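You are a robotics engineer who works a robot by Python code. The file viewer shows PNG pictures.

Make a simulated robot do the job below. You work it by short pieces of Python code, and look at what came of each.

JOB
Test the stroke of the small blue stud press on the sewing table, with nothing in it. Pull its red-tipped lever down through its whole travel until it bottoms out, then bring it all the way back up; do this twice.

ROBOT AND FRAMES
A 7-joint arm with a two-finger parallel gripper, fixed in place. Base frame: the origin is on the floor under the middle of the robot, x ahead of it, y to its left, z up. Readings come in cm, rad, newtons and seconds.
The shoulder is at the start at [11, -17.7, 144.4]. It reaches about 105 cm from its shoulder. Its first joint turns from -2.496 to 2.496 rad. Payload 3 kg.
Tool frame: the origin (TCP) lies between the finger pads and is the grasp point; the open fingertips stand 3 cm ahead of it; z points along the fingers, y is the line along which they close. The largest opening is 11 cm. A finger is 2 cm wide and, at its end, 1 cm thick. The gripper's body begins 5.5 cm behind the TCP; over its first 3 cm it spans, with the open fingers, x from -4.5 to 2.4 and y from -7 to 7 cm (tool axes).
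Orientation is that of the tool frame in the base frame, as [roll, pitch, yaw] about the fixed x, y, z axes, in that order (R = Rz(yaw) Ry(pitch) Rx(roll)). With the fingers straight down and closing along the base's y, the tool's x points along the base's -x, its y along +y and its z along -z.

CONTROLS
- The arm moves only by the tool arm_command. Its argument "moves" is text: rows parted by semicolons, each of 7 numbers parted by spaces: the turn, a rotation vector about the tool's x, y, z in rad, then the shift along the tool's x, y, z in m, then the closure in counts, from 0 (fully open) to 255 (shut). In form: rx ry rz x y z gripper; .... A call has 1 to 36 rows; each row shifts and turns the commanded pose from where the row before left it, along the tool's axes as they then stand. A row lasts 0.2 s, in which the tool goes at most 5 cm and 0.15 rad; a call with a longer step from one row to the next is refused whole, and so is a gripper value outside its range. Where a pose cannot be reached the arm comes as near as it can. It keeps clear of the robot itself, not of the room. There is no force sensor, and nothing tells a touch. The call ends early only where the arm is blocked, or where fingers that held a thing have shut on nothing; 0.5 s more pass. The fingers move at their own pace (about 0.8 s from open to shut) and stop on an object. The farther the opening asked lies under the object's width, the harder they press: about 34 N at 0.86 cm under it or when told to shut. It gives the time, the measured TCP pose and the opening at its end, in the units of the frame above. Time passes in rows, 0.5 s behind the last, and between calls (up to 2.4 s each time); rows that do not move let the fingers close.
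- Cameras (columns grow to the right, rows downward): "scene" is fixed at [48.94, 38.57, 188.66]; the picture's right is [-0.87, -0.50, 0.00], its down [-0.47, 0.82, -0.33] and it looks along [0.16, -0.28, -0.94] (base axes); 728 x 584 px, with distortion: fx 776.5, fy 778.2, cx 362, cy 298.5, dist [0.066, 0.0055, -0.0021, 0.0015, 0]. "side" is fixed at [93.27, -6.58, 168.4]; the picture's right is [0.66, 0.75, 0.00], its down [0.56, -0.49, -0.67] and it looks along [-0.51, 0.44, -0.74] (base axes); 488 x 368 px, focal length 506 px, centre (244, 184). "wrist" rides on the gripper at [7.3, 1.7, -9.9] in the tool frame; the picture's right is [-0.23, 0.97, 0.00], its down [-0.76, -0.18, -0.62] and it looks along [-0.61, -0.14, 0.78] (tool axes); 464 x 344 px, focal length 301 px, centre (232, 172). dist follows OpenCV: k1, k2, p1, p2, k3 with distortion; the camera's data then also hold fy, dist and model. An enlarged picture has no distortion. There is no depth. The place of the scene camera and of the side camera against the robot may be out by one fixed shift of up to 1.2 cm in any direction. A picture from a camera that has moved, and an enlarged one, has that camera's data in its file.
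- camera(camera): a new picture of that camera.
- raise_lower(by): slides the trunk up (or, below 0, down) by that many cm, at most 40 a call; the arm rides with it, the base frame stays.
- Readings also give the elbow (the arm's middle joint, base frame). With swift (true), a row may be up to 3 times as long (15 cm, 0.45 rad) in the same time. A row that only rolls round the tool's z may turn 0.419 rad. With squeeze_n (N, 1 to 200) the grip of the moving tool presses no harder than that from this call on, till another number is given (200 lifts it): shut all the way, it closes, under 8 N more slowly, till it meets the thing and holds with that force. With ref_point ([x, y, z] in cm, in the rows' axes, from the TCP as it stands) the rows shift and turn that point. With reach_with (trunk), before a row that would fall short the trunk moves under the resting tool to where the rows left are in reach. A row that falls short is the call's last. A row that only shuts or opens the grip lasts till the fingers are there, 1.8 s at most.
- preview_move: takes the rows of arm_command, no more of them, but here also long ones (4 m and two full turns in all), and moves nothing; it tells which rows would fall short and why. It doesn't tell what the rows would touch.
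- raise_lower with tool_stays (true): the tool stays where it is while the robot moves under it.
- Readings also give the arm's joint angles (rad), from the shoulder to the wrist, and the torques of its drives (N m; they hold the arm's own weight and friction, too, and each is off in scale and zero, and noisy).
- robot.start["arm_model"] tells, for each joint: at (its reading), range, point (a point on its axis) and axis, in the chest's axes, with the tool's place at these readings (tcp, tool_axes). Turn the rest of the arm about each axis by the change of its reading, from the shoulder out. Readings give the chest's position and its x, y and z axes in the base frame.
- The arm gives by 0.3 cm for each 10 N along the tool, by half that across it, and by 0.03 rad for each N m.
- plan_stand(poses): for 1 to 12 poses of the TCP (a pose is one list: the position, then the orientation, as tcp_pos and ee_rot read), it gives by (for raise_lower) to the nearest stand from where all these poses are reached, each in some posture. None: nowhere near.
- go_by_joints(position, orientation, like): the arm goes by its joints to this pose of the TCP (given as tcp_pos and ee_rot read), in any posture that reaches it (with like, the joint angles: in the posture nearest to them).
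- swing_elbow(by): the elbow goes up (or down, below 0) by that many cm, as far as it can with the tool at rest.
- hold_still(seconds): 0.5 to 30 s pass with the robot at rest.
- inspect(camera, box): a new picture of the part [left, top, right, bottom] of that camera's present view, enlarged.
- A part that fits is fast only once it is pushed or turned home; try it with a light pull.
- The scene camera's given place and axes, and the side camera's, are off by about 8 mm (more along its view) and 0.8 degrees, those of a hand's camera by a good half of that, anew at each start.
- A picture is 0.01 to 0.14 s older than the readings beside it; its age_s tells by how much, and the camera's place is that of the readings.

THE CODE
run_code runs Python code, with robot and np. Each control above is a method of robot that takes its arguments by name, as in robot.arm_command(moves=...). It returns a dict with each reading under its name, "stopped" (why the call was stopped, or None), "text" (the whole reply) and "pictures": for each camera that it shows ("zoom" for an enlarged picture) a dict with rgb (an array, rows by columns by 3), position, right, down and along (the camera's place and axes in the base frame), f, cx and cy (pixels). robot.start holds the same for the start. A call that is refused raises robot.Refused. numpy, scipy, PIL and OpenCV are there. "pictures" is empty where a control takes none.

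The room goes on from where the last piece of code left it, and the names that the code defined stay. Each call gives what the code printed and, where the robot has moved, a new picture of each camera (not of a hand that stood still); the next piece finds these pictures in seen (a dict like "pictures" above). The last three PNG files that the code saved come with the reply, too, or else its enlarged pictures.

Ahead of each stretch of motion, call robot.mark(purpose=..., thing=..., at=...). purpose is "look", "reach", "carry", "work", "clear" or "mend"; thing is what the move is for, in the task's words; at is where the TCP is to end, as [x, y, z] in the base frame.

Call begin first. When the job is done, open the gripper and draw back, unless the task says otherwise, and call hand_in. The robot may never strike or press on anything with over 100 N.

Request:
begin()

```text
The code runs in /workdir/runs/start0.
clock: 0.0
tcp_pos: [37.56, 42.12, 122.38]
ee_rot: [-3.139, -0.003, -3.141]
grip_width: 11.0
joint angles: [-1.648, 0.641, 0.311, 0.052, -0.23, -0.686, 0.944]
joint torques: [1.27, 14.58, -3.34, 4.92, 0.09, -0.18, -0.31]
elbow: [25.04, 24.42, 142.6]
trunk travel left (down, up): [-75.1, 13.9]
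chest position: [0.11, 0.18, 135.94]
chest axes: [[1.0, 0.0, -0.0008], [0.0, 1.0, -0.0008], [0.0008, 0.0008, 1.0]]
at 0 s; pictures: scene, wrist, side
```

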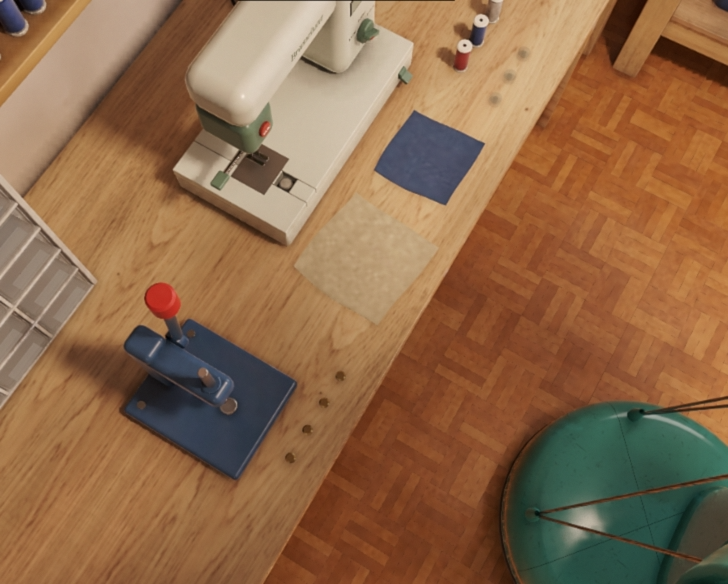

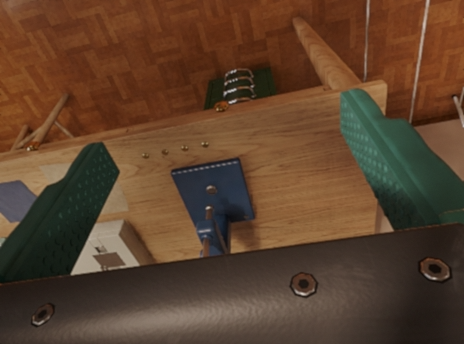

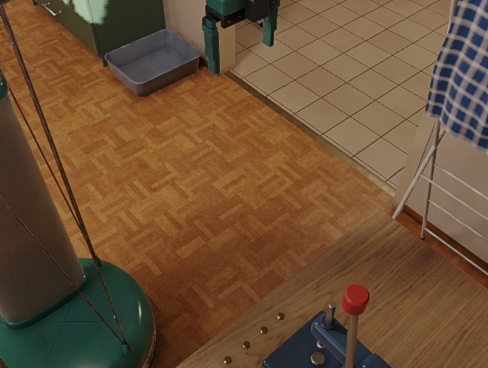

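```python
from PIL import Image
print(robot.start.keys())
print(robot.start['arm_model'])
for k,v in robot.start['pictures'].items():
    print(k,{a:b for a,b in v.items() if a!='rgb'})
z1=robot.inspect(camera='scene',box=[100,265,320,485])
z2=robot.inspect(camera='side',box=[270,265,400,368])
z3=robot.inspect(camera='wrist',box=[150,140,290,270])
for n,z in (('z1',z1),('z2',z2),('z3',z3)):
    print(z['text'])
    p=z['pictures']['zoom']
    print({a:b for a,b in p.items() if a!='rgb'},p['rgb'].shape)
    Image.fromarray(p['rgb']).save(n+'.png')
```

```text
dict_keys(['stopped', 'text', 'clock', 'tcp_pos', 'ee_rot', 'grip_width', 'joint angles', 'joint torques', 'elbow', 'trunk travel left (down, up)', 'chest position', 'chest axes', 'pictures', 'arm_model'])
{'at': [-1.64759, 0.64123, 0.31119, 0.05236, -0.23038, -0.68661, 0.94405], 'range': [[-2.46091, 2.46091], [-0.41888, 0.64577], [-0.62832, 0.62832], [-0.29671, 0.64577], [-2.86234, 2.86234], [-0.68068, 0.68068], [-3.00197, 3.00197]], 'point': [[10.88, -17.84, 8.51], [10.12, -7.71, -7.06], [11.19, 4.33, -2.65], [24.79, 24.5, 6.58], [28.16, 29.16, 9.65], [37.37, 41.91, 6.12], [37.38, 41.92, 0.12]], 'axis': [[0.0008, 0.0008, -1.0], [2.9912, 0.2302, 0.0027], [-0.0515, 0.6912, -1.8761], [3.4089, -1.9316, -0.8053], [0.5165, 0.7153, 0.4708], [2.432, -1.7565, 0.0005], [0.0008, 0.0007, -1.0]], 'slides': [False, False, False, False, False, False, False], 'tcp': [37.39, 41.93, -13.38], 'tool_axes': [[-1.0, -0.0012, -0.0008], [-0.0012, 1.0, 0.0007], [0.0008, 0.0007, -1.0]]}
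scene {'position': array([ 48.94,  38.57, 188.66]), 'right': array([-0.8678, -0.4969,  0.    ]), 'down': array([-0.4694,  0.8198, -0.3281]), 'along': array([ 0.163 , -0.2847, -0.9447]), 'f': 776.5, 'cx': 362.0, 'cy': 298.5, 'fy': 778.2, 'dist': array([ 0.066 ,  0.0055, -0.0021,  0.0015,  0.    ]), 'model': 'radial', 'age_s': 0.027}
wrist {'position': array([ 30.25,  43.94, 132.26]), 'right': array([ 2.258e-01,  9.741e-01, -6.000e-04]), 'down': array([ 0.7625, -0.1764,  0.6225]), 'along': array([ 0.6064, -0.1411, -0.7826]), 'f': 301.2, 'cx': 232.0, 'cy': 172.0, 'age_s': 0.056}
side {'position': array([ 93.27,  -6.58, 168.4 ]), 'right': array([0.6592, 0.752 , 0.    ]), 'down': array([ 0.557 , -0.4882, -0.6719]), 'along': array([-0.5053,  0.4429, -0.7406]), 'f': 505.5, 'cx': 244.0, 'cy': 184.0, 'age_s': 0.027}
2.65 times; it has an f, cx and cy of its own
{'position': array([ 48.94,  38.57, 188.66]), 'right': array([-0.8678, -0.4969,  0.    ]), 'down': array([-0.4694,  0.8198, -0.3281]), 'along': array([ 0.163 , -0.2847, -0.9447]), 'f': 2059.8, 'cx': 765.0, 'cy': 88.6, 'age_s': 0.027} (581, 728, 3)
3.57 times; it has an f, cx and cy of its own
{'position': array([ 93.27,  -6.58, 168.4 ]), 'right': array([0.6592, 0.752 , 0.    ]), 'down': array([ 0.557 , -0.4882, -0.6719]), 'along': array([-0.5053,  0.4429, -0.7406]), 'f': 1806.2, 'cx': -81.1, 'cy': -289.4, 'age_s': 0.027} (368, 488, 3)
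2.65 times; it has an f, cx and cy of its own
{'position': array([ 30.25,  43.94, 132.26]), 'right': array([ 2.258e-01,  9.741e-01, -6.000e-04]), 'down': array([ 0.7625, -0.1764,  0.6225]), 'along': array([ 0.6064, -0.1411, -0.7826]), 'f': 797.0, 'cx': 263.8, 'cy': 84.7, 'age_s': 0.056} (344, 464, 3)
at 0 s; pictures: z1.png, z2.png, z3.png
```

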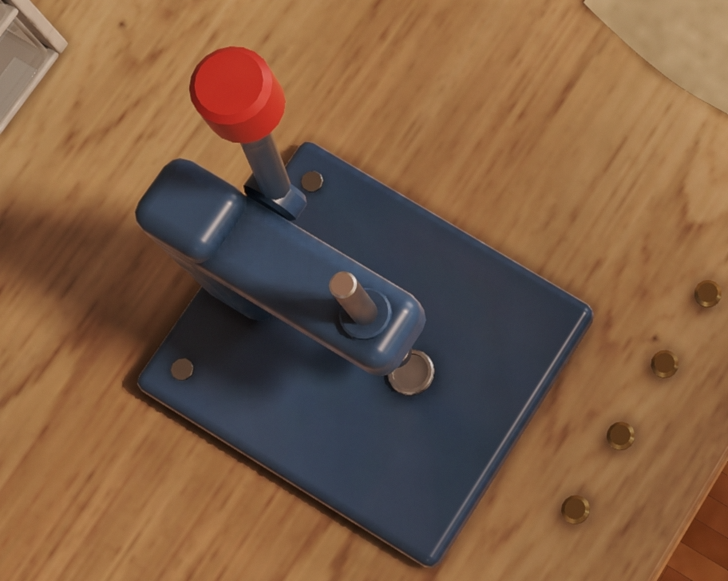

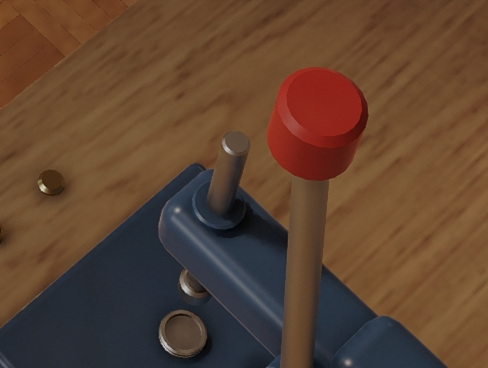

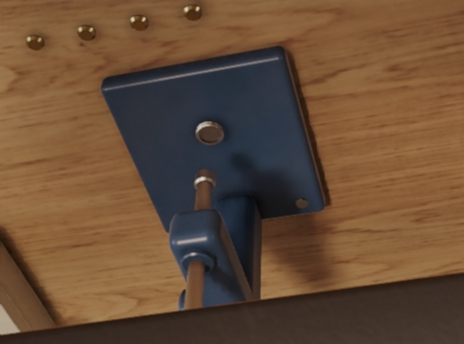

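```python
import cv2
from scipy.spatial.transform import Rotation as Rot
def ray(p,u,v):
    if 'dist' in p:
        K=np.array([[p['f'],0,p['cx']],[0,p['fy'],p['cy']],[0,0,1]])
        x,y=cv2.undistortPoints(np.array([[[u,v]]],float),K,p['dist'])[0,0]
    else:
        x=(u-p['cx'])/p['f'];y=(v-p['cy'])/p['f']
    d=p['right']*x+p['down']*y+p['along']
    return np.array(p['position'],float),d/np.linalg.norm(d)
def tri(*rs):
    A=np.zeros((3,3));b=np.zeros(3)
    for o,d in rs:
        M=np.eye(3)-np.outer(d,d);A+=M;b+=M@o
    X=np.linalg.solve(A,b)
    return X.round(2),[round(float(np.linalg.norm(np.cross(X-o,d))),2) for o,d in rs]
def proj(p,X):
    d=np.array(X,float)-p['position'];x=d@p['right']/(d@p['along']);y=d@p['down']/(d@p['along'])
    if 'dist' in p:
        k1,k2,p1,p2,k3=p['dist'];r2=x*x+y*y;s=1+k1*r2+k2*r2*r2
        x,y=x*s+2*p1*x*y+p2*(r2+2*x*x),y*s+p1*(r2+2*y*y)+2*p2*x*y
    return np.array([p['cx']+p['f']*x,p['cy']+p.get('fy',p['f'])*y])
def onz(r,z):
    o,d=r;return (o+d*(z-o[2])/d[2]).round(2)
P1=z1['pictures']['zoom'];P2=z2['pictures']['zoom'];P3=z3['pictures']['zoom']
print('knob top',tri(ray(P1,229,82),ray(P2,323,103)))
print('ram top',tri(ray(P1,343,284),ray(P2,236,143)))
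print('die',tri(ray(P1,411,371),ray(P2,183,332)),tri(ray(P1,411,371),ray(P2,183,332),ray(P3,209,133)),tri(ray(P1,411,371),ray(P3,209,133)))
print('stud4',tri(ray(P1,576,509),ray(P2,51,181)),tri(ray(P1,576,509),ray(P2,51,181),ray(P3,192,12)))
print('base corner front left',tri(ray(P1,431,562),ray(P2,198,166),ray(P3,282,52)))
a=robot.inspect(camera='scene',box=[125,270,225,370])
b=robot.inspect(camera='side',box=[320,300,400,368])
c=robot.inspect(camera='wrist',box=[180,200,250,265])
for n,z in (('a',a),('b',b),('c',c)):
    p=z['pictures']['zoom'];print(z['text'])
    Image.fromarray(p['rgb']).save(n+'.png')
```

```text
knob top (array([ 79.25,  25.39, 113.55]), [0.94, 0.94])
ram top (array([ 74.79,  28.45, 100.98]), [1.01, 1.01])
die (array([74.76, 28.43, 82.14]), [1.14, 1.14]) (array([74.65, 28.67, 80.88]), [1.32, 1.12, 0.37]) (array([76.41, 28.51, 78.45]), [0.4, 0.4])
stud4 (array([63.91, 30.05, 79.99]), [1.13, 1.13]) (array([63.64, 30.26, 78.75]), [1.34, 1.07, 0.4])
base corner front left (array([68.56, 36.49, 79.61]), [1.35, 1.09, 0.43])
5.83 times; it has an f, cx and cy of its own
5.41 times; it has an f, cx and cy of its own
5.29 times; it has an f, cx and cy of its own
at 0 s; pictures: a.png, b.png, c.png
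```

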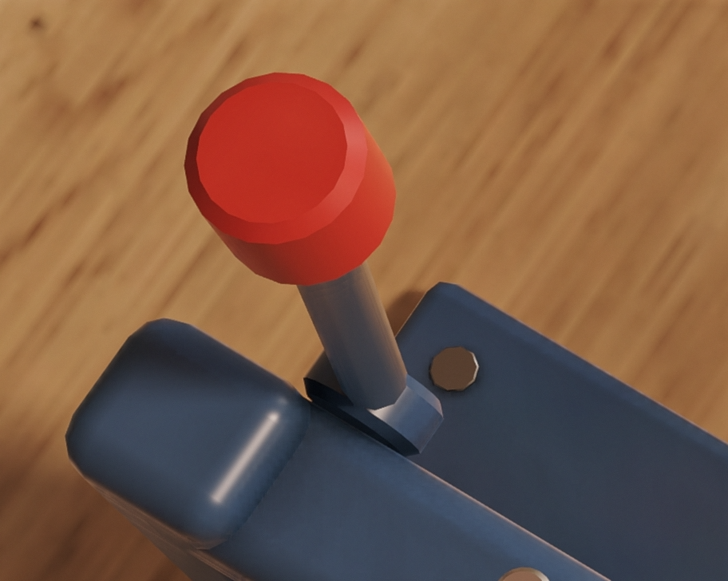

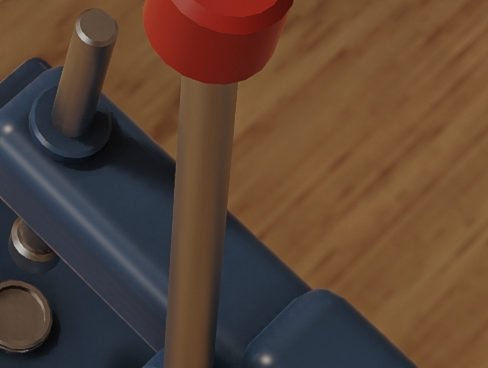

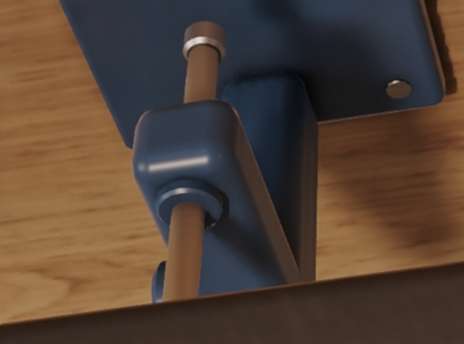

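```python
PA=a['pictures']['zoom'];PB=b['pictures']['zoom'];PC=c['pictures']['zoom']
S0=robot.start
def Rof(r): return Rot.from_euler('xyz',r).as_matrix()
def eul(R): return Rot.from_matrix(R).as_euler('xyz')
def rows_from(p0,R0,poses):
    out=[];p=np.array(p0,float);R=R0
    for q,Q,g in poses:
        rv=Rot.from_matrix(R.T@Q).as_rotvec();d=R.T@(np.array(q)-p)/100
        out.append(' '.join('%.5f'%v for v in list(rv)+list(d))+' %d'%g);p=np.array(q,float);R=Q
    return '; '.join(out)
for z in (78,80,82):
    cs=[onz(ray(P1,*uv),z) for uv in ((306,141),(594,311),(431,563),(136,381))]
    print(z,cs,[np.degrees(np.arctan2(*(cs[i]-cs[(i+1)%4])[1::-1])).round(1) for i in range(4)])
sc=S0['pictures']['scene']
print('table edge',[onz(ray(sc,*uv),78) for uv in ((265,582),(430,305),(610,5))])
RA=np.array([[-1,0,0],[0,1,0],[0,0,-1.]]);RB=np.array([[1,0,0],[0,-1,0],[0,0,-1.]])
piv=np.array([81.5,25.4,94]);k0=np.array([79.5,25.4,111])
p0=S0['tcp_pos'];R0=Rof(S0['ee_rot'])
for name,Rg,mid in (('A',RA,0),('B+',RB,1),('B-',RB,-1)):
    poses=[([58,34,123],Rot.from_rotvec([0,0,mid*np.pi/2]).as_matrix()@RA,0),(k0+[0,0,9],Rg,0),(k0,Rg,0)]
    for t in range(15,121,15):
        Q=Rot.from_rotvec([0,-np.radians(t),0]).as_matrix()
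        poses.append((piv+Q@(k0-piv),Q@Rg,0))
    try:
        r=robot.preview_move(moves=rows_from(p0,R0,poses));print(name,r['text'])
    except Exception as e: print(name,e)
d=robot.inspect(camera='side',box=[190,0,300,82])
Image.fromarray(d['pictures']['zoom']['rgb']).save('d.png')
Image.fromarray(S0['pictures']['wrist']['rgb']).resize((1392,1032),Image.LANCZOS).save('w.png')
```

```text
78 [array([88.93, 20.79, 78.  ]), array([69.76, 21.08, 78.  ]), array([70.16, 36.91, 78.  ]), array([89.28, 36.72, 78.  ])] [np.float64(-0.9), np.float64(-91.4), np.float64(179.4), np.float64(88.7)]
80 [array([88.21, 21.11, 80.  ]), array([69.38, 21.39, 80.  ]), array([69.77, 36.94, 80.  ]), array([88.55, 36.75, 80.  ])] [np.float64(-0.9), np.float64(-91.4), np.float64(179.4), np.float64(88.8)]
82 [array([87.49, 21.43, 82.  ]), array([69.  , 21.71, 82.  ]), array([69.39, 36.97, 82.  ]), array([87.82, 36.79, 82.  ])] [np.float64(-0.9), np.float64(-91.5), np.float64(179.4), np.float64(88.8)]
table edge [array([59.44, 46.23, 78.  ]), array([58.65,  1.04, 78.  ]), array([ 57.64, -61.37,  78.  ])]
A would fall short: row 1, 2, 3, 4, 10, 11 (row 1: joint 2, 6 at its end (1 is at the shoulder); short by 5.0 cm and 0.0 rad; the last pose is in reach with the trunk moved by -20.0 cm; with reach_with the robot looks for a place from which the rows are in reach)
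B+ would fall short: row 1, 2, 3, 4, 10, 11 (row 1: joint 2, 6 at its end (1 is at the shoulder); short by 5.1 cm and 0.349 rad; the last pose is in reach with the trunk moved by -20.0 cm; with reach_with the robot looks for a place from which the rows are in reach)
B- would fall short: row 1, 2, 3, 4, 5, 6, 7, 8, 9, 10, 11 (row 1: joint 2, 6 at its end (1 is at the shoulder); short by 5.1 cm and 0.349 rad; the last pose is in reach with the trunk moved by -20.0 cm; with reach_with the robot looks for a place from which the rows are in reach)
at 0 s; pictures: scene, wrist, side, d.png, w.png
```

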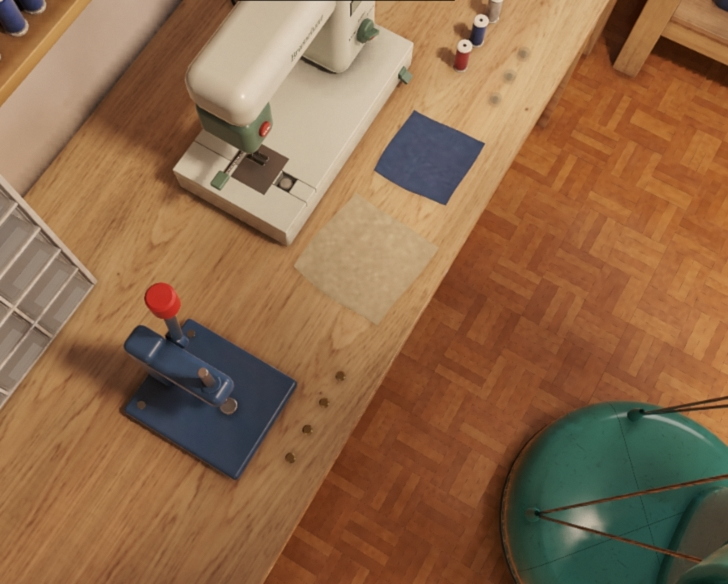

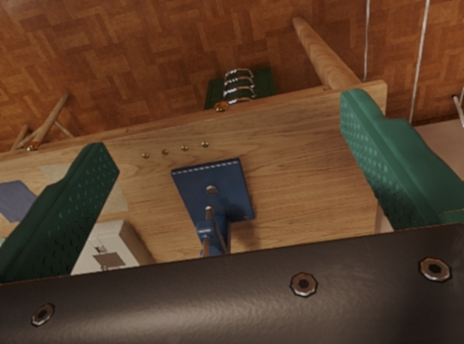

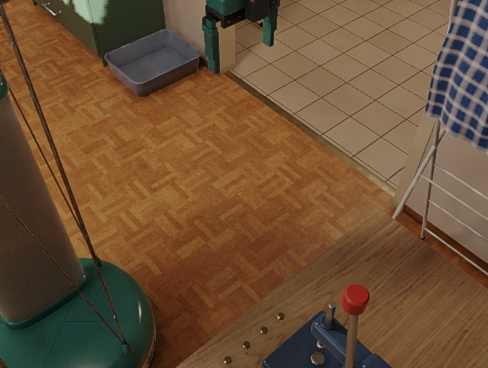

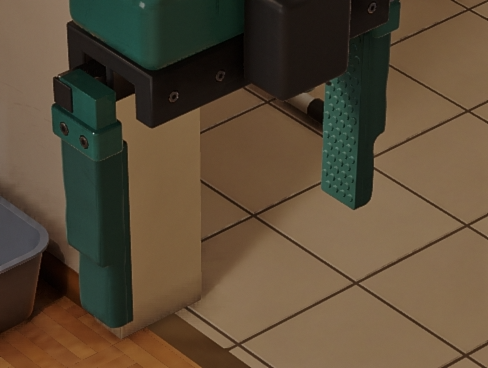

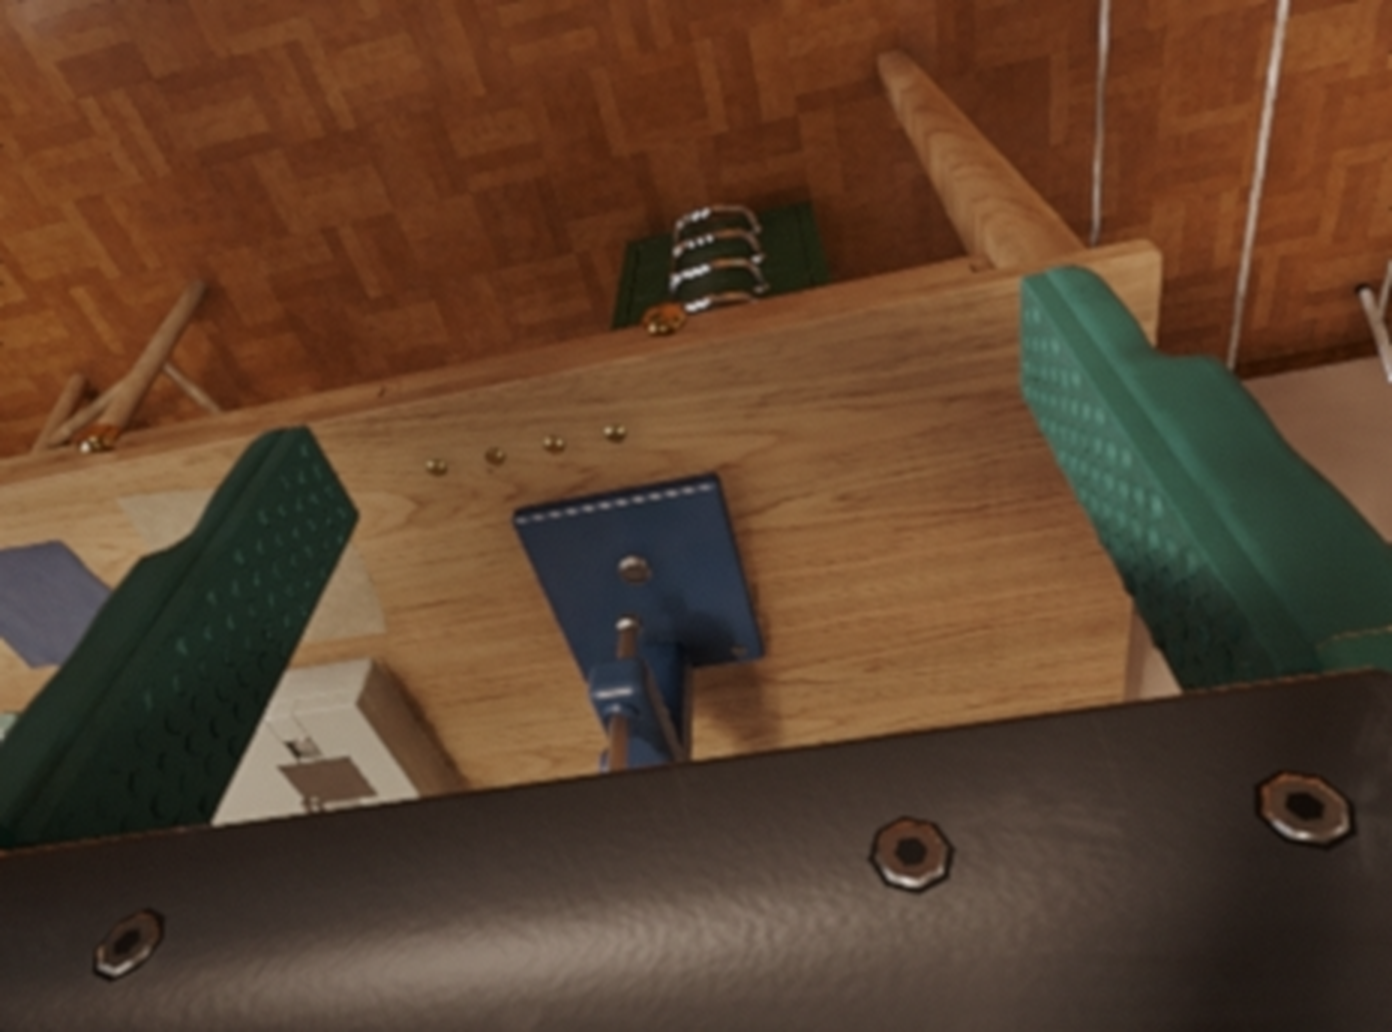

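```python
from scipy.optimize import least_squares
AM=S0['arm_model'];q_at=np.array(AM['at']);rng=np.array(AM['range']);pts=np.array(AM['point']);axs=np.array(AM['axis'])
chest0=np.array(S0['chest position'])
def fk(q,dz=0,full=False):
    R=np.eye(3);t=np.zeros(3);P=[]
    for i in range(7):
        P.append(R@pts[i]+t+chest0+[0,0,dz])
        Ri=Rot.from_rotvec(axs[i]*(q[i]-q_at[i])).as_matrix()
        t=t+R@(pts[i]-Ri@pts[i]);R=R@Ri
    p=R@np.array(AM['tcp'])+t+chest0+[0,0,dz];Rt=R@np.array(AM['tool_axes']).T
    return (p,Rt,np.array(P)) if full else (p,Rt)
sc_=np.linalg.norm(axs,axis=1);mid_=rng.mean(1);half_=(rng[:,1]-rng[:,0])/2
def ik(p,R,dz,q0):
    def f(q):
        a,B=fk(q,dz)
        return np.r_[(a-p),30*Rot.from_matrix(B.T@R).as_rotvec(),0.1*((q-mid_)/half_)**3,0.02*(q-q0)*sc_]
    s=least_squares(f,np.clip(q0,rng[:,0]+1e-3,rng[:,1]-1e-3),bounds=(rng[:,0],rng[:,1]))
    return s.x,np.linalg.norm(s.fun[:6])
Ry=lambda t:Rot.from_rotvec([0,-np.radians(t),0]).as_matrix()
np.set_printoptions(suppress=True,precision=2,linewidth=160)
for dz in (0,-10,-20,-30):
    print('dz',dz)
    for tilt,t,off in ((0,0,9),(10,0,9),(20,0,9),(30,0,9),(0,0,0),(10,0,0),(20,0,0),(30,0,0),(50,45,0),(75,70,0),(95,90,0),(115,110,0)):
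        R=Ry(tilt)@RA;p=piv+Ry(t)@(k0-piv)-R[:,2]*off
        q,e=ik(p,R,dz,q_at)
        print('  tilt',tilt,'t',t,'off',off,'err %.2f'%e,q,fk(q,dz,True)[2][3])
```

```text
dz 0
  tilt 0 t 0 off 9 err 9.46 [-0.65  0.56  0.04  0.13 -0.01 -0.68  0.56] [ 51.99   8.18 135.06]
  tilt 10 t 0 off 9 err 5.97 [-0.68  0.56  0.03  0.14 -0.12 -0.66  0.56] [ 50.79  10.08 134.69]
  tilt 20 t 0 off 9 err 2.62 [-0.72  0.55  0.02  0.14 -0.23 -0.63  0.57] [ 49.39  12.07 134.28]
  tilt 30 t 0 off 9 err 0.00 [-0.93  0.56  0.13  0.1  -0.34 -0.55  0.56] [ 46.39  15.1  135.21]
  tilt 0 t 0 off 0 err 8.80 [-0.65  0.51  0.04  0.14  0.   -0.65  0.56] [ 52.44   8.38 129.67]
  tilt 10 t 0 off 0 err 6.45 [-0.67  0.51  0.03  0.14 -0.1  -0.61  0.56] [ 51.52   9.78 129.39]
  tilt 20 t 0 off 0 err 4.23 [-0.7   0.51  0.02  0.14 -0.2  -0.57  0.58] [ 50.51  11.22 128.88]
  tilt 30 t 0 off 0 err 2.20 [-0.73  0.5   0.02  0.14 -0.32 -0.53  0.61] [ 49.36  12.7  128.08]
  tilt 50 t 45 off 0 err 0.00 [-1.47  0.5   0.4  -0.05 -0.73 -0.25  1.09] [ 35.66  21.12 128.89]
  tilt 75 t 70 off 0 err 0.00 [-1.72  0.27  0.41  0.05 -0.95 -0.28  1.77] [ 26.63  18.81 109.53]
  tilt 95 t 90 off 0 err 0.01 [-0.99  0.26 -0.07 -0.03 -2.07 -0.48  2.53] [ 30.84  15.58 103.07]
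  tilt 115 t 110 off 0 err 8.18 [-0.9   0.23 -0.07 -0.08 -2.35 -0.57  2.74] [ 32.24  11.69 100.6 ]
dz -10
  tilt 0 t 0 off 9 err 11.48 [-0.65  0.62  0.04  0.1  -0.03 -0.68  0.56] [ 50.49   7.3  131.85]
  tilt 10 t 0 off 9 err 7.87 [-0.68  0.61  0.03  0.13 -0.13 -0.68  0.54] [ 49.51   9.31 130.94]
  tilt 20 t 0 off 9 err 4.43 [-0.72  0.6   0.01  0.14 -0.25 -0.66  0.54] [ 48.32  11.34 130.11]
  tilt 30 t 0 off 9 err 1.14 [-0.76  0.6   0.    0.13 -0.37 -0.63  0.56] [ 46.84  13.37 129.55]
  tilt 0 t 0 off 0 err 9.60 [-0.65  0.57  0.04  0.13 -0.01 -0.68  0.56] [ 51.88   8.12 125.78]
  tilt 10 t 0 off 0 err 7.20 [-0.67  0.56  0.03  0.14 -0.12 -0.66  0.54] [ 51.04   9.57 125.2 ]
  tilt 20 t 0 off 0 err 4.89 [-0.69  0.56  0.02  0.14 -0.22 -0.62  0.54] [ 50.08  11.   124.88]
  tilt 30 t 0 off 0 err 2.72 [-0.72  0.55  0.01  0.13 -0.33 -0.57  0.56] [ 49.05  12.48 124.28]
  tilt 50 t 45 off 0 err 0.00 [-1.56  0.58  0.47 -0.03 -0.75 -0.3   0.84] [ 34.4   19.36 125.76]
  tilt 75 t 70 off 0 err 0.00 [-1.82  0.37  0.51 -0.03 -1.18 -0.23  1.81] [ 25.74  21.99 109.27]
  tilt 95 t 90 off 0 err 0.00 [-1.36  0.2   0.17  0.24 -1.39 -0.39  1.61] [28.11 12.25 89.31]
  tilt 115 t 110 off 0 err 2.33 [-0.91  0.27 -0.07 -0.07 -2.32 -0.58  2.66] [33.72 14.17 93.53]
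dz -20
  tilt 0 t 0 off 9 err 15.07 [-0.64  0.65  0.03  0.11 -0.03 -0.68  0.56] [ 49.57   6.63 124.67]
  tilt 10 t 0 off 9 err 11.31 [-0.69  0.65  0.03  0.12 -0.16 -0.68  0.53] [ 48.18   8.7  124.68]
  tilt 20 t 0 off 9 err 7.53 [-0.73  0.65  0.01  0.14 -0.27 -0.68  0.5 ] [ 46.79  10.53 124.69]
  tilt 30 t 0 off 9 err 4.05 [-0.75  0.65 -0.01  0.14 -0.38 -0.66  0.51] [ 45.38  12.16 124.69]
  tilt 0 t 0 off 0 err 11.76 [-0.65  0.63  0.04  0.1  -0.03 -0.68  0.56] [ 50.3    7.18 122.47]
  tilt 10 t 0 off 0 err 9.18 [-0.67  0.61  0.03  0.13 -0.13 -0.68  0.53] [ 49.78   8.84 121.08]
  tilt 20 t 0 off 0 err 6.81 [-0.69  0.61  0.01  0.14 -0.24 -0.65  0.51] [ 48.97  10.29 120.48]
  tilt 30 t 0 off 0 err 4.54 [-0.72  0.6   0.    0.13 -0.34 -0.61  0.52] [ 48.03  11.7  120.06]
  tilt 50 t 45 off 0 err 0.00 [-1.63  0.51  0.55  0.21 -0.38 -0.53  0.37] [ 34.05  18.45 110.09]
  tilt 75 t 70 off 0 err 0.00 [-1.88  0.49  0.58 -0.05 -1.35 -0.23  1.62] [ 25.57  21.89 108.63]
  tilt 95 t 90 off 0 err 0.00 [-1.25  0.23  0.11  0.37 -1.23 -0.41  0.96] [29.8  13.71 80.72]
  tilt 115 t 110 off 0 err 0.00 [-1.22  0.23  0.11  0.09 -2.06 -0.44  2.29] [30.8  13.65 81.15]
dz -30
  tilt 0 t 0 off 9 err 20.88 [-0.63  0.65  0.02  0.15 -0.03 -0.68  0.56] [ 49.61   6.55 114.68]
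  tilt 10 t 0 off 9 err 17.23 [-0.7   0.65  0.03  0.16 -0.2  -0.68  0.49] [ 47.79   9.24 114.68]
  tilt 20 t 0 off 9 err 13.34 [-0.77  0.65  0.02  0.18 -0.35 -0.68  0.44] [ 46.03  11.49 114.68]
  tilt 30 t 0 off 9 err 9.30 [-0.8   0.65  0.01  0.19 -0.47 -0.68  0.4 ] [ 44.5   13.21 114.69]
  tilt 0 t 0 off 0 err 15.57 [-0.64  0.65  0.03  0.11 -0.03 -0.68  0.56] [ 49.57   6.62 114.67]
  tilt 10 t 0 off 0 err 12.61 [-0.68  0.65  0.03  0.13 -0.16 -0.68  0.51] [ 48.5    8.25 114.68]
  tilt 20 t 0 off 0 err 9.90 [-0.69  0.65  0.01  0.15 -0.26 -0.68  0.48] [ 47.59   9.47 114.69]
  tilt 30 t 0 off 0 err 7.53 [-0.71  0.65 -0.    0.14 -0.36 -0.64  0.47] [ 46.63  10.67 114.69]
  tilt 50 t 45 off 0 err 0.00 [-1.47  0.58  0.39  0.23 -0.6  -0.59  0.25] [ 35.47  20.42 105.95]
  tilt 75 t 70 off 0 err 0.00 [-1.92  0.59  0.61  0.03 -1.19 -0.26  1.02] [ 25.26  20.3  105.31]
  tilt 95 t 90 off 0 err 0.00 [-1.1   0.29 -0.03  0.44 -1.24 -0.42  0.47] [30.5  18.76 75.97]
  tilt 115 t 110 off 0 err 0.00 [-1.35  0.23  0.22  0.22 -1.71 -0.37  1.76] [31.41 13.65 72.52]
at 0 s; pictures: none, as the robot has not moved
```

```python
def grasp_R(zx,zy,l,sign=1):
    z=np.array([zx,zy,-np.sqrt(1-zx*zx-zy*zy)])
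    x=l-(l@z)*z;x=sign*x/np.linalg.norm(x)
    return np.c_[x,np.cross(z,x),z]
l0=(k0-piv)/np.linalg.norm(k0-piv)
for dz in (0,-8):
  for zx,zy in ((0.25,0.8),(0.35,0.65),(0.35,0.75),(0.45,0.6),(0.45,0.7)):
    Rg=grasp_R(zx,zy,l0);q=q_at.copy();es=[];qs=[]
    for t in (-3,0,20,40,60,70,80,90,100,110):
        q,e=ik(piv+Ry(t)@(k0-piv),Ry(t)@Rg,dz,q);es.append(e);qs.append(q)
    print(dz,zx,zy,np.array(es),'y',Rg[:,1]);print('     ',qs[1],qs[4],qs[7])
for zx,zy in ((0.25,0.8),(0.35,0.65),(0.35,0.75),(0.45,0.6),(0.45,0.7)):
    Rg=grasp_R(zx,zy,l0)
    poses=[(k0-9*Rg[:,2],Rg,0),(k0,Rg,0)]+[(piv+Ry(t)@(k0-piv),Ry(t)@Rg,0) for t in range(10,121,10)]
    try: print(zx,zy,robot.preview_move(moves=rows_from(p0,R0,poses))['text'])
    except Exception as e: print(e)
```

```text
0 0.25 0.8 [1.31 0.17 0.   0.   0.   0.   0.   0.   2.23 6.16] y [ 0.97 -0.22  0.11]
      [-0.47  0.46  0.11  0.1   0.88 -0.42  1.96] [-0.23  0.16 -0.21  0.4   0.58 -0.3   1.2 ] [-0.36  0.2  -0.08 -0.03  2.59 -0.45 -1.4 ]
0 0.35 0.65 [0.29 0.   0.   1.   0.99 3.88 0.   0.56 3.96 7.91] y [ 0.92 -0.38  0.11]
      [-0.75  0.5   0.27  0.07  0.66 -0.41  2.11] [-1.54  0.34  0.58 -0.3   2.86 -0.51 -0.48] [-0.4   0.22 -0.12 -0.1   2.86 -0.53 -1.49]
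0 0.35 0.75 [0.   0.   0.   0.   0.   0.77 0.32 0.   3.72 7.77] y [ 0.93 -0.35  0.11]
      [-0.75  0.49  0.31  0.04  0.92 -0.38  1.87] [-1.53  0.3   0.57 -0.27  2.86 -0.54 -0.4 ] [-0.59  0.22  0.01 -0.09  2.81 -0.54 -1.32]
0 0.45 0.6 [0.   0.   0.   0.89 3.7  6.11 0.   2.31 5.76 9.72] y [ 0.85 -0.52  0.1 ]
      [-0.89  0.51  0.35  0.05  0.62 -0.37  2.18] [-1.48  0.35  0.56 -0.3   2.86 -0.53 -0.41] [-0.4   0.22 -0.12 -0.1   2.86 -0.57 -1.38]
0 0.45 0.7 [0.   0.   0.   0.2  1.39 2.66 0.   1.51 5.4  9.51] y [ 0.87 -0.48  0.1 ]
      [-0.84  0.51  0.36 -0.    0.91 -0.33  1.84] [-1.4   0.34  0.51 -0.3   2.86 -0.58 -0.48] [-0.61  0.23  0.01 -0.11  2.86 -0.6  -1.26]
-8 0.25 0.8 [0.88 0.   0.   0.   0.   0.   0.   0.   0.   1.26] y [ 0.97 -0.22  0.11]
      [-0.35  0.52  0.02  0.09  0.79 -0.43  2.08] [ 0.38  0.21 -0.51  0.06  1.36 -0.11 -0.18] [-0.13  0.17 -0.2   0.1   2.23 -0.31 -1.13]
-8 0.35 0.65 [0.21 0.   0.   3.34 3.01 1.67 3.98 0.   0.   2.91] y [ 0.92 -0.38  0.11]
      [-0.8   0.53  0.3   0.1   0.59 -0.48  2.22] [-1.55  0.4   0.63 -0.3   2.78 -0.49 -0.58] [-0.12  0.16 -0.27  0.02  2.61 -0.38 -1.51]
-8 0.35 0.75 [0.  0.  0.  0.  0.  0.  0.  0.  0.  2.9] y [ 0.93 -0.35  0.11]
      [-0.84  0.51  0.36  0.1   0.82 -0.46  2.07] [-0.21  0.16 -0.32  0.46  0.31 -0.34  1.37] [-1.04  0.14  0.31  0.33  0.35  0.05  1.93]
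-8 0.45 0.6 [0.   0.   0.   3.77 2.22 4.03 5.89 0.   1.03 4.74] y [ 0.85 -0.52  0.1 ]
      [-0.96  0.53  0.39  0.11  0.53 -0.45  2.33] [-1.57  0.39  0.63 -0.3   2.86 -0.5  -0.46] [-0.21  0.19 -0.24 -0.01  2.73 -0.46 -1.43]
-8 0.45 0.7 [0.   0.   0.   3.1  1.28 1.53 2.41 0.   0.5  4.57] y [ 0.87 -0.48  0.1 ]
      [-0.98  0.52  0.44  0.09  0.76 -0.42  2.13] [-1.55  0.37  0.63 -0.3   2.79 -0.55 -0.45] [-0.2   0.2  -0.19 -0.01  2.57 -0.46 -1.32]
0.25 0.8 would fall short: row 12, 13, 14 (row 12: the arm can't take that pose from this posture; short by 0.3 cm and 0.017 rad; the last pose is in reach with the trunk moved by -20.0 cm; with reach_with the robot looks for a place from which the rows are in reach)
0.35 0.65 would fall short: row 12, 13, 14 (row 12: the arm can't take that pose from this posture; short by 1.3 cm and 0.07 rad; the last pose is in reach with the trunk moved by -20.0 cm; with reach_with the robot looks for a place from which the rows are in reach)
0.35 0.75 would fall short: row 1, 12, 13, 14 (row 1: joint 3, 6 at its end (1 is at the shoulder); short by 26.7 cm and 1.187 rad; the last pose is in reach with the trunk moved by -20.0 cm; with reach_with the robot looks for a place from which the rows are in reach)
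0.45 0.6 would fall short: row 12, 13, 14 (row 12: the arm can't take that pose from this posture; short by 2.6 cm and 0.157 rad; the last pose is in reach with the trunk moved by -25.0 cm; with reach_with the robot looks for a place from which the rows are in reach)
0.45 0.7 would fall short: row 1, 12, 13, 14 (row 1: joint 3, 6 at its end (1 is at the shoulder); short by 29.1 cm and 1.396 rad; the last pose is in reach with the trunk moved by -25.0 cm; with reach_with the robot looks for a place from which the rows are in reach)
at 0 s; pictures: scene, wrist, side
```

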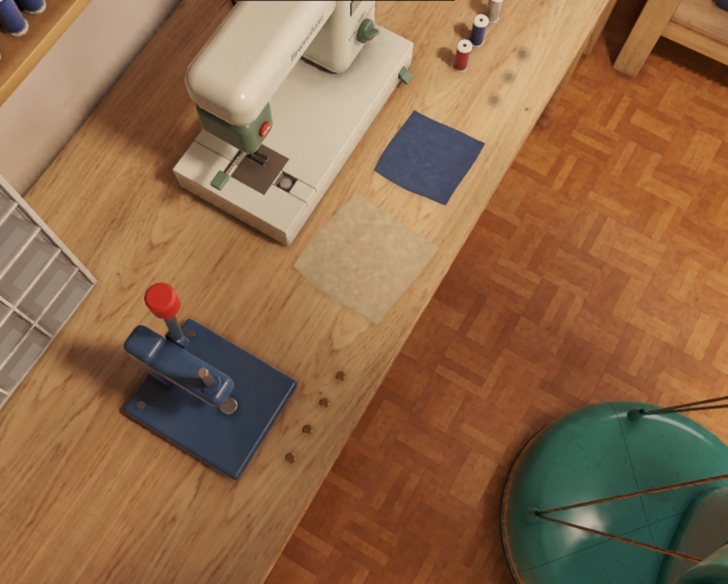

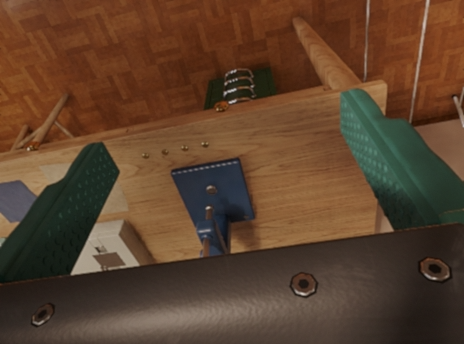

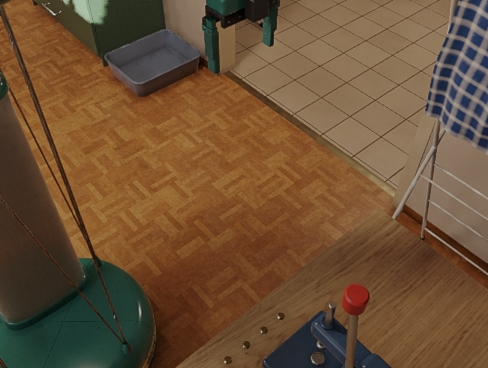

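```python
PD=d['pictures']['zoom'];W0=S0['pictures']['wrist']
for sx in (1,-1):
    for sy in (1,-1):
        X=np.array(p0)+R0@[sx,5.5*sy,3]
        print(sx,sy,proj(PD,X),proj(W0,X)*3)
for z in (100,108,115): print('machine top',[onz(ray(sc,*uv),z) for uv in ((190,75),(240,118),(250,95),(335,5))])
CW=R0.T@np.c_[W0['right'],W0['down'],W0['along']];cw=R0.T@(W0['position']-np.array(p0))
print(CW,cw)
def wcam(p,R):
    C=R@CW;return dict(position=np.array(p)+R@cw,right=C[:,0],down=C[:,1],along=C[:,2],f=301.2,cx=232,cy=172)
from scipy.spatial.transform import Slerp
Rg=grasp_R(0.3,0.79,l0);pre=k0+[-1.5,-3.5,8]
sl=Slerp([0,1],Rot.from_matrix([R0,Rg]));print('turn',Rot.from_matrix(R0.T@Rg).magnitude(),Rg)
ctrl=np.array([55,20,123.])
def path(s): return (1-s)**2*np.array(p0)+2*s*(1-s)*ctrl+s*s*pre, sl(s).as_matrix()
tiles=[];q=q_at.copy()
for s in (0.3,0.4,0.5,0.6,0.7,0.8,0.9,1.0,None):
    p,R=path(s) if s else (k0,Rg);w=wcam(p,R);im=W0['rgb'].copy()//2
    q,e=ik(p,R,0,q);print(s,p,w['position'],round(e,2),q)
    def L(A,B,c): cv2.line(im,tuple(int(v) for v in proj(w,A)),tuple(int(v) for v in proj(w,B)),c,2)
    cs=[[88,21,80],[69,21,80],[69,37,80],[88,37,80]]
    for i in range(4): L(cs[i],cs[(i+1)%4],(80,120,255))
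    L([75.3,28.5,81],[75.3,28.5,100],(255,255,255));L(piv,k0,(255,60,60))
    cv2.circle(im,tuple(int(v) for v in proj(w,piv)),6,(255,255,0),2);cv2.putText(im,str(s),(5,25),0,0.8,(255,255,255),2)
    tiles.append(im)
Image.fromarray(np.vstack([np.hstack(tiles[i:i+3]) for i in (0,3,6)])).save('plan.png')
poses=[path(s)+(0,) for s in np.linspace(0,1,17)[1:]]+[(k0,Rg,0)]+[(piv+Ry(t)@(k0-piv),Ry(t)@Rg,0) for t in range(10,111,10)]
r=robot.preview_move(moves=rows_from(p0,R0,poses));print(r.keys(),r['text'])
```

```text
1 1 [324.31 183.47] [1033.85  254.8 ]
1 -1 [108.72 289.45] [350.42 400.52]
-1 1 [358.91 204.72] [1033.7   370.66]
-1 -1 [142.75 313.24] [401.83 494.38]
machine top [array([ 99.66,  -3.98, 100.  ]), array([ 90.45,  -1.82, 100.  ]), array([ 91.16,  -5.4 , 100.  ]), array([ 88.62, -23.22, 100.  ])]
machine top [array([ 95.09,  -0.14, 108.  ]), array([ 86.7 ,   1.82, 108.  ]), array([ 87.35,  -1.43, 108.  ]), array([ 85.04, -17.64, 108.  ])]
machine top [array([ 91.08,   3.22, 115.  ]), array([ 83.42,   5.01, 115.  ]), array([ 84.02,   2.04, 115.  ]), array([ 81.9 , -12.77, 115.  ])]
[[-0.23 -0.76 -0.61]
 [ 0.97 -0.18 -0.14]
 [-0.   -0.62  0.78]] [ 7.34  1.8  -9.86]
turn 1.9915222923269935 [[ 0.06  0.95  0.3 ]
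 [ 0.54 -0.29  0.79]
 [ 0.84  0.11 -0.53]]
0.3 [ 48.52  31.01 122.34] [ 43.99  32.58 133.8 ] 2.02 [-1.76  0.65  0.63  0.11 -0.02 -0.68  0.99]
0.4 [ 52.4   28.27 122.14] [ 48.77  29.35 133.97] 1.87 [-1.63  0.65  0.63  0.11  0.09 -0.68  1.09]
0.5 [ 56.39  26.01 121.84] [ 53.58  26.44 133.94] 1.91 [-1.51  0.65  0.63  0.09  0.2  -0.67  1.18]
0.6 [ 60.49  24.22 121.46] [ 58.39  23.86 133.7 ] 1.56 [-1.4   0.65  0.63  0.06  0.31 -0.63  1.26]
0.7 [ 64.7   22.92 120.98] [ 63.19  21.65 133.25] 0.56 [-1.3   0.65  0.63  0.03  0.4  -0.57  1.33]
0.8 [ 69.02  22.1  120.42] [ 67.93  19.84 132.58] 0.0 [-1.12  0.65  0.56 -0.03  0.51 -0.5   1.38]
0.9 [ 73.46  21.76 119.75] [ 72.62  18.47 131.7 ] 0.0 [-0.8   0.63  0.38 -0.1   0.73 -0.4   1.41]
1.0 [ 78.   21.9 119. ] [ 77.22  17.58 130.62] 0.0 [-0.81  0.57  0.4  -0.03  0.87 -0.41  1.63]
None [ 79.5  25.4 111. ] [ 78.72  21.08 122.62] 0.0 [-0.63  0.48  0.23  0.05  0.97 -0.39  1.81]
dict_keys(['stopped', 'text', 'would fall short', 'pictures']) would fall short: row 5, 6, 7, 8, 9, 10, 11, 12, 13, 14, 15, 16, 17, 27, 28 (row 5: joint 2, 3, 6 at its end (1 is at the shoulder); short by 2.9 cm and 0.122 rad; the last pose is in reach with the trunk moved by -10.0 cm; with reach_with the robot looks for a place from which the rows are in reach)
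at 0 s; pictures: scene, wrist, side, plan.png
```

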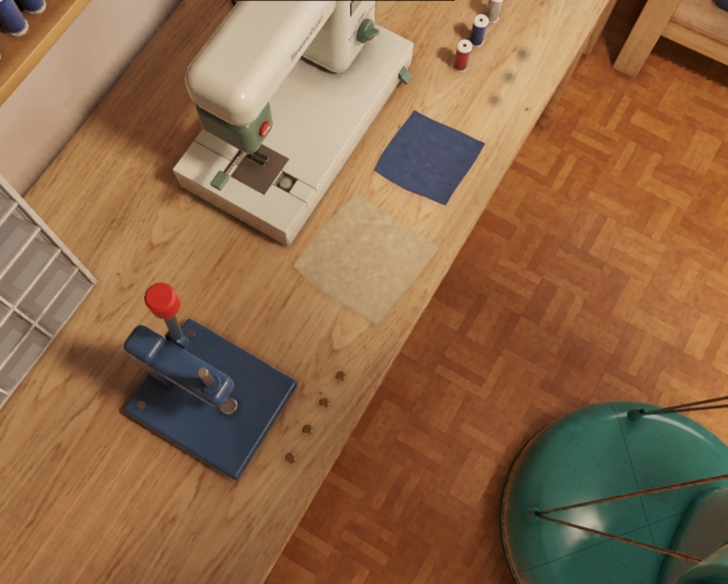

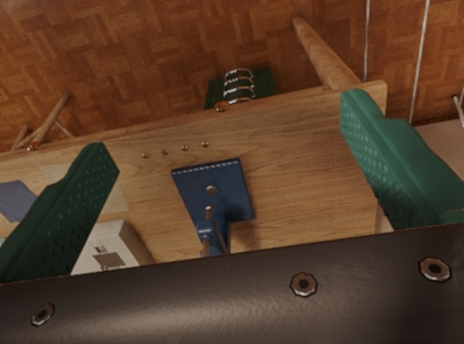

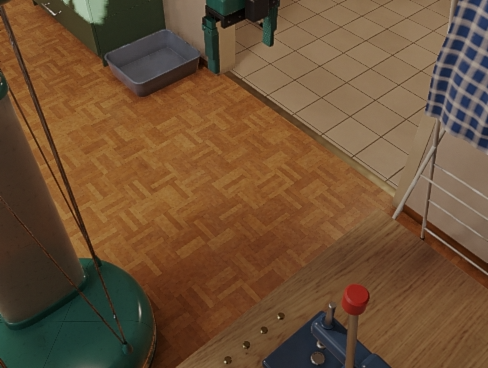

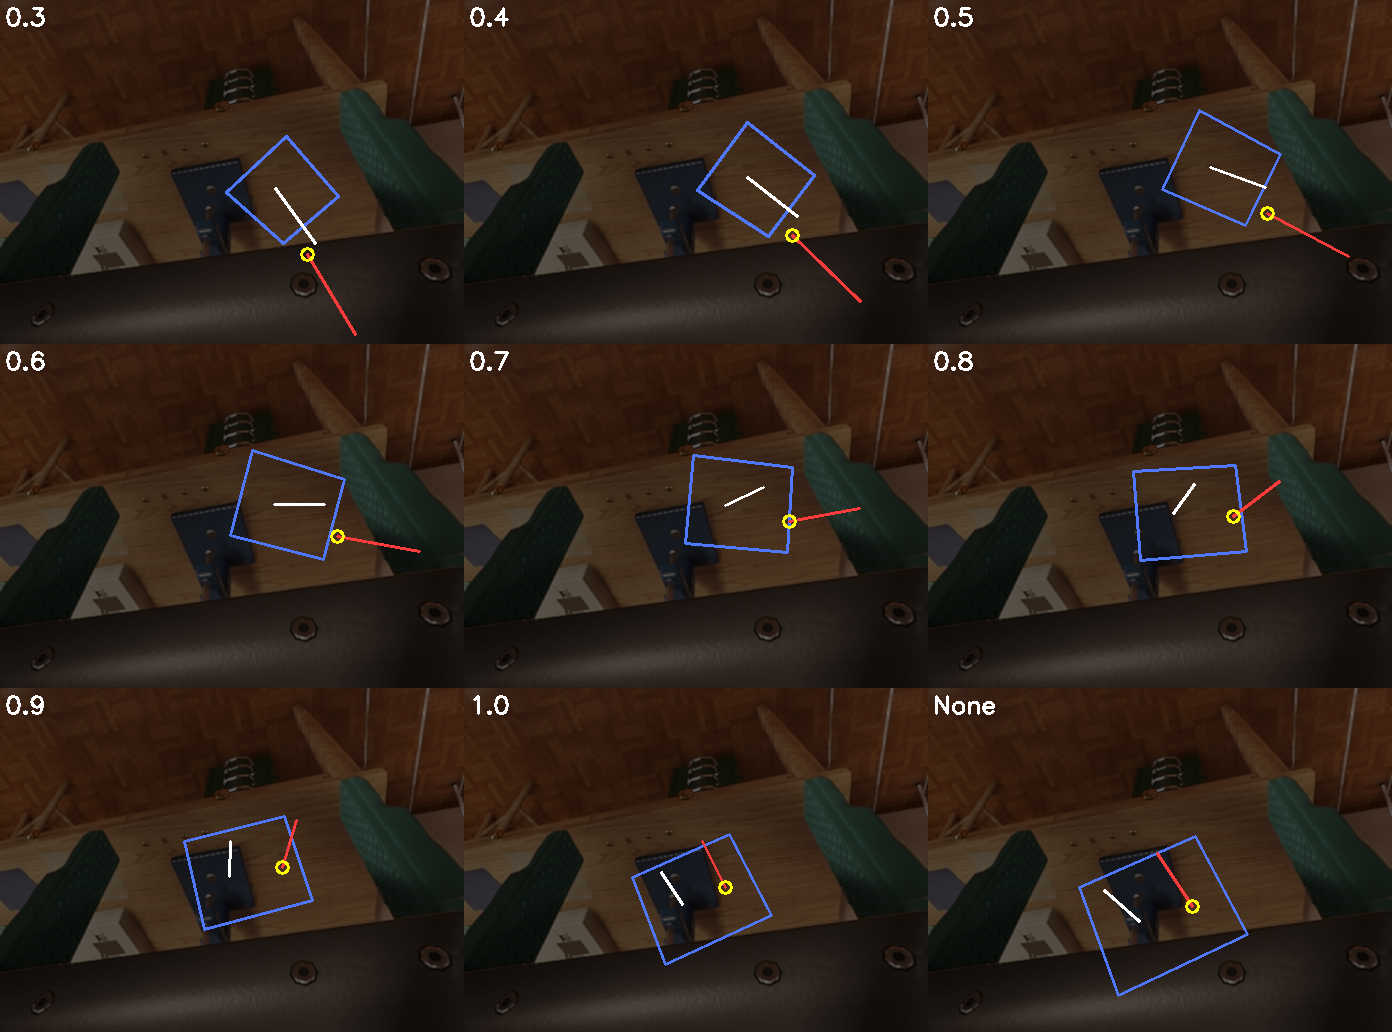

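```python
Rg=grasp_R(0.33,0.77,l0);sl=Slerp([0,1],Rot.from_matrix([R0,Rg]));pre=k0+[-2,-4.5,6.5]
def mk(ctrl,n=20,nr=14):
    out=[]
    for i in range(1,n+1):
        s=i/n
        out.append(((1-s)**2*np.array(p0)+2*s*(1-s)*np.array(ctrl)+s*s*pre, sl(min(1,i/nr)).as_matrix(),0))
    return out
for ctrl in ([55,20,120],[50,24,118],[48,30,120],[58,22,115]):
    poses=mk(ctrl)+[(k0,Rg,0)]+[(piv+Ry(t)@(k0-piv),Ry(t)@Rg,0) for t in range(10,111,10)]
    r=robot.preview_move(moves=rows_from(p0,R0,poses));print(ctrl,r['text'])
    q=q_at.copy()
    for P in poses[1:21:3]:
        q,e=ik(P[0],P[1],0,q);print('   ',P[0],round(e,2),q)
PS=[list(piv+Ry(t)@(k0-piv))+list(eul(Ry(t)@Rg)) for t in (-2,20,40,60,80,90,100)]
print(robot.plan_stand(poses=[[float(v) for v in p] for p in PS])['text'])
```

```text
[55, 20, 120] would fall short: row 4, 5, 6, 7, 8, 9, 10, 11, 12, 13, 14, 15, 16, 17, 18, 19, 20, 21, 22, 23, 24, 25, 26, 27, 28, 29, 30, 31, 32 (row 4: joint 3, 6 at its end (1 is at the shoulder); short by 1.5 cm and 0.087 rad; the last pose is in reach with the trunk moved by -15.0 cm; with reach_with the robot looks for a place from which the rows are in reach)
    [ 41.1   37.93 121.9 ] 0.69 [-1.81  0.65  0.51  0.09 -0.18 -0.68  0.96]
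    [ 46.6   32.5  121.18] 1.92 [-1.78  0.65  0.63  0.11  0.02 -0.68  1.14]
    [ 52.32  28.11 120.46] 4.99 [-1.56  0.65  0.63  0.07  0.22 -0.62  1.35]
    [ 58.27  24.75 119.73] 6.02 [-1.35  0.65  0.63 -0.01  0.43 -0.51  1.46]
    [ 64.46  22.43 118.99] 3.23 [-0.85  0.65  0.47 -0.3   1.24 -0.24  0.69]
    [ 70.86  21.15 118.25] 0.0 [-0.75  0.65  0.39 -0.23  1.02 -0.26  1.07]
    [ 77.5  20.9 117.5] 0.0 [-0.74  0.59  0.36 -0.09  0.89 -0.36  1.51]
[50, 24, 118] would fall short: row 4, 5, 6, 7, 8, 9, 10, 11, 12, 13, 14, 15, 16, 17, 18, 19, 20, 21, 22, 23, 24, 25, 26, 27, 28, 29, 30, 31, 32 (row 4: joint 3, 6 at its end (1 is at the shoulder); short by 1.3 cm and 0.087 rad; the last pose is in reach with the trunk moved by -15.0 cm; with reach_with the robot looks for a place from which the rows are in reach)
    [ 40.2   38.65 121.54] 0.27 [-1.83  0.65  0.51  0.09 -0.18 -0.68  0.98]
    [ 44.72  34.   120.43] 2.03 [-1.82  0.65  0.63  0.1   0.01 -0.67  1.17]
    [ 49.92  30.03 119.5 ] 5.43 [-1.61  0.65  0.63  0.06  0.21 -0.6   1.38]
    [ 55.8   26.73 118.74] 6.61 [-1.39  0.65  0.63 -0.04  0.44 -0.47  1.44]
    [ 62.36  24.11 118.15] 3.34 [-0.98  0.65  0.55 -0.3   1.25 -0.23  0.64]
    [ 69.59  22.17 117.74] 0.0 [-0.79  0.65  0.42 -0.25  1.08 -0.25  0.98]
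    [ 77.5  20.9 117.5] 0.0 [-0.73  0.59  0.36 -0.09  0.89 -0.36  1.51]
[48, 30, 120] would fall short: row 5, 6, 7, 8, 9, 10, 11, 12, 13, 14, 15, 16, 17, 18, 19, 20, 21, 22, 23, 24, 25, 26, 27, 28, 29, 30, 31, 32 (row 5: joint 3, 6 at its end (1 is at the shoulder); short by 1.8 cm and 0.14 rad; the last pose is in reach with the trunk moved by -15.0 cm; with reach_with the robot looks for a place from which the rows are in reach)
    [ 39.84  39.73 121.9 ] 0.08 [-1.8   0.65  0.48  0.08 -0.17 -0.68  1.01]
    [ 43.97  36.25 121.18] 0.85 [-1.85  0.65  0.63  0.11  0.02 -0.67  1.2 ]
    [ 48.96  32.91 120.46] 4.31 [-1.67  0.65  0.63  0.07  0.2  -0.6   1.44]
    [ 54.81  29.7  119.73] 6.01 [-1.47  0.65  0.63 -0.    0.4  -0.48  1.56]
    [ 61.52  26.63 118.99] 3.58 [-1.01  0.65  0.52 -0.3   1.31 -0.22  0.64]
    [ 69.08  23.7  118.25] 0.0 [-0.77  0.65  0.38 -0.26  1.16 -0.24  0.93]
    [ 77.5  20.9 117.5] 0.0 [-0.72  0.59  0.35 -0.1   0.89 -0.35  1.5 ]
[58, 22, 115] would fall short: row 4, 5, 6, 7, 8, 9, 10, 11, 12, 13, 14, 15, 16, 17, 18, 19, 20, 21, 31, 32 (row 4: joint 3, 6 at its end (1 is at the shoulder); short by 0.8 cm and 0.052 rad; the last pose is in reach with the trunk moved by -15.0 cm; with reach_with the robot looks for a place from which the rows are in reach)
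    [ 41.64  38.29 121.  ] 0.0 [-1.78  0.65  0.5   0.08 -0.17 -0.67  0.97]
    [ 47.72  33.25 119.31] 1.04 [-1.76  0.65  0.63  0.09  0.03 -0.65  1.12]
    [ 53.76  29.07 118.06] 3.43 [-1.53  0.65  0.63  0.03  0.24 -0.57  1.29]
    [ 59.76  25.74 117.25] 3.8 [-1.32  0.65  0.63 -0.06  0.47 -0.45  1.35]
    [ 65.72  23.27 116.89] 0.84 [-0.89  0.65  0.49 -0.3   1.25 -0.23  0.67]
    [ 71.63  21.66 116.97] 0.0 [-0.81  0.63  0.43 -0.2   0.97 -0.28  1.16]
    [ 77.5  20.9 117.5] 0.0 [-0.75  0.59  0.37 -0.09  0.88 -0.36  1.52]
by: -20.0
at 0 s; pictures: scene, wrist, side
```

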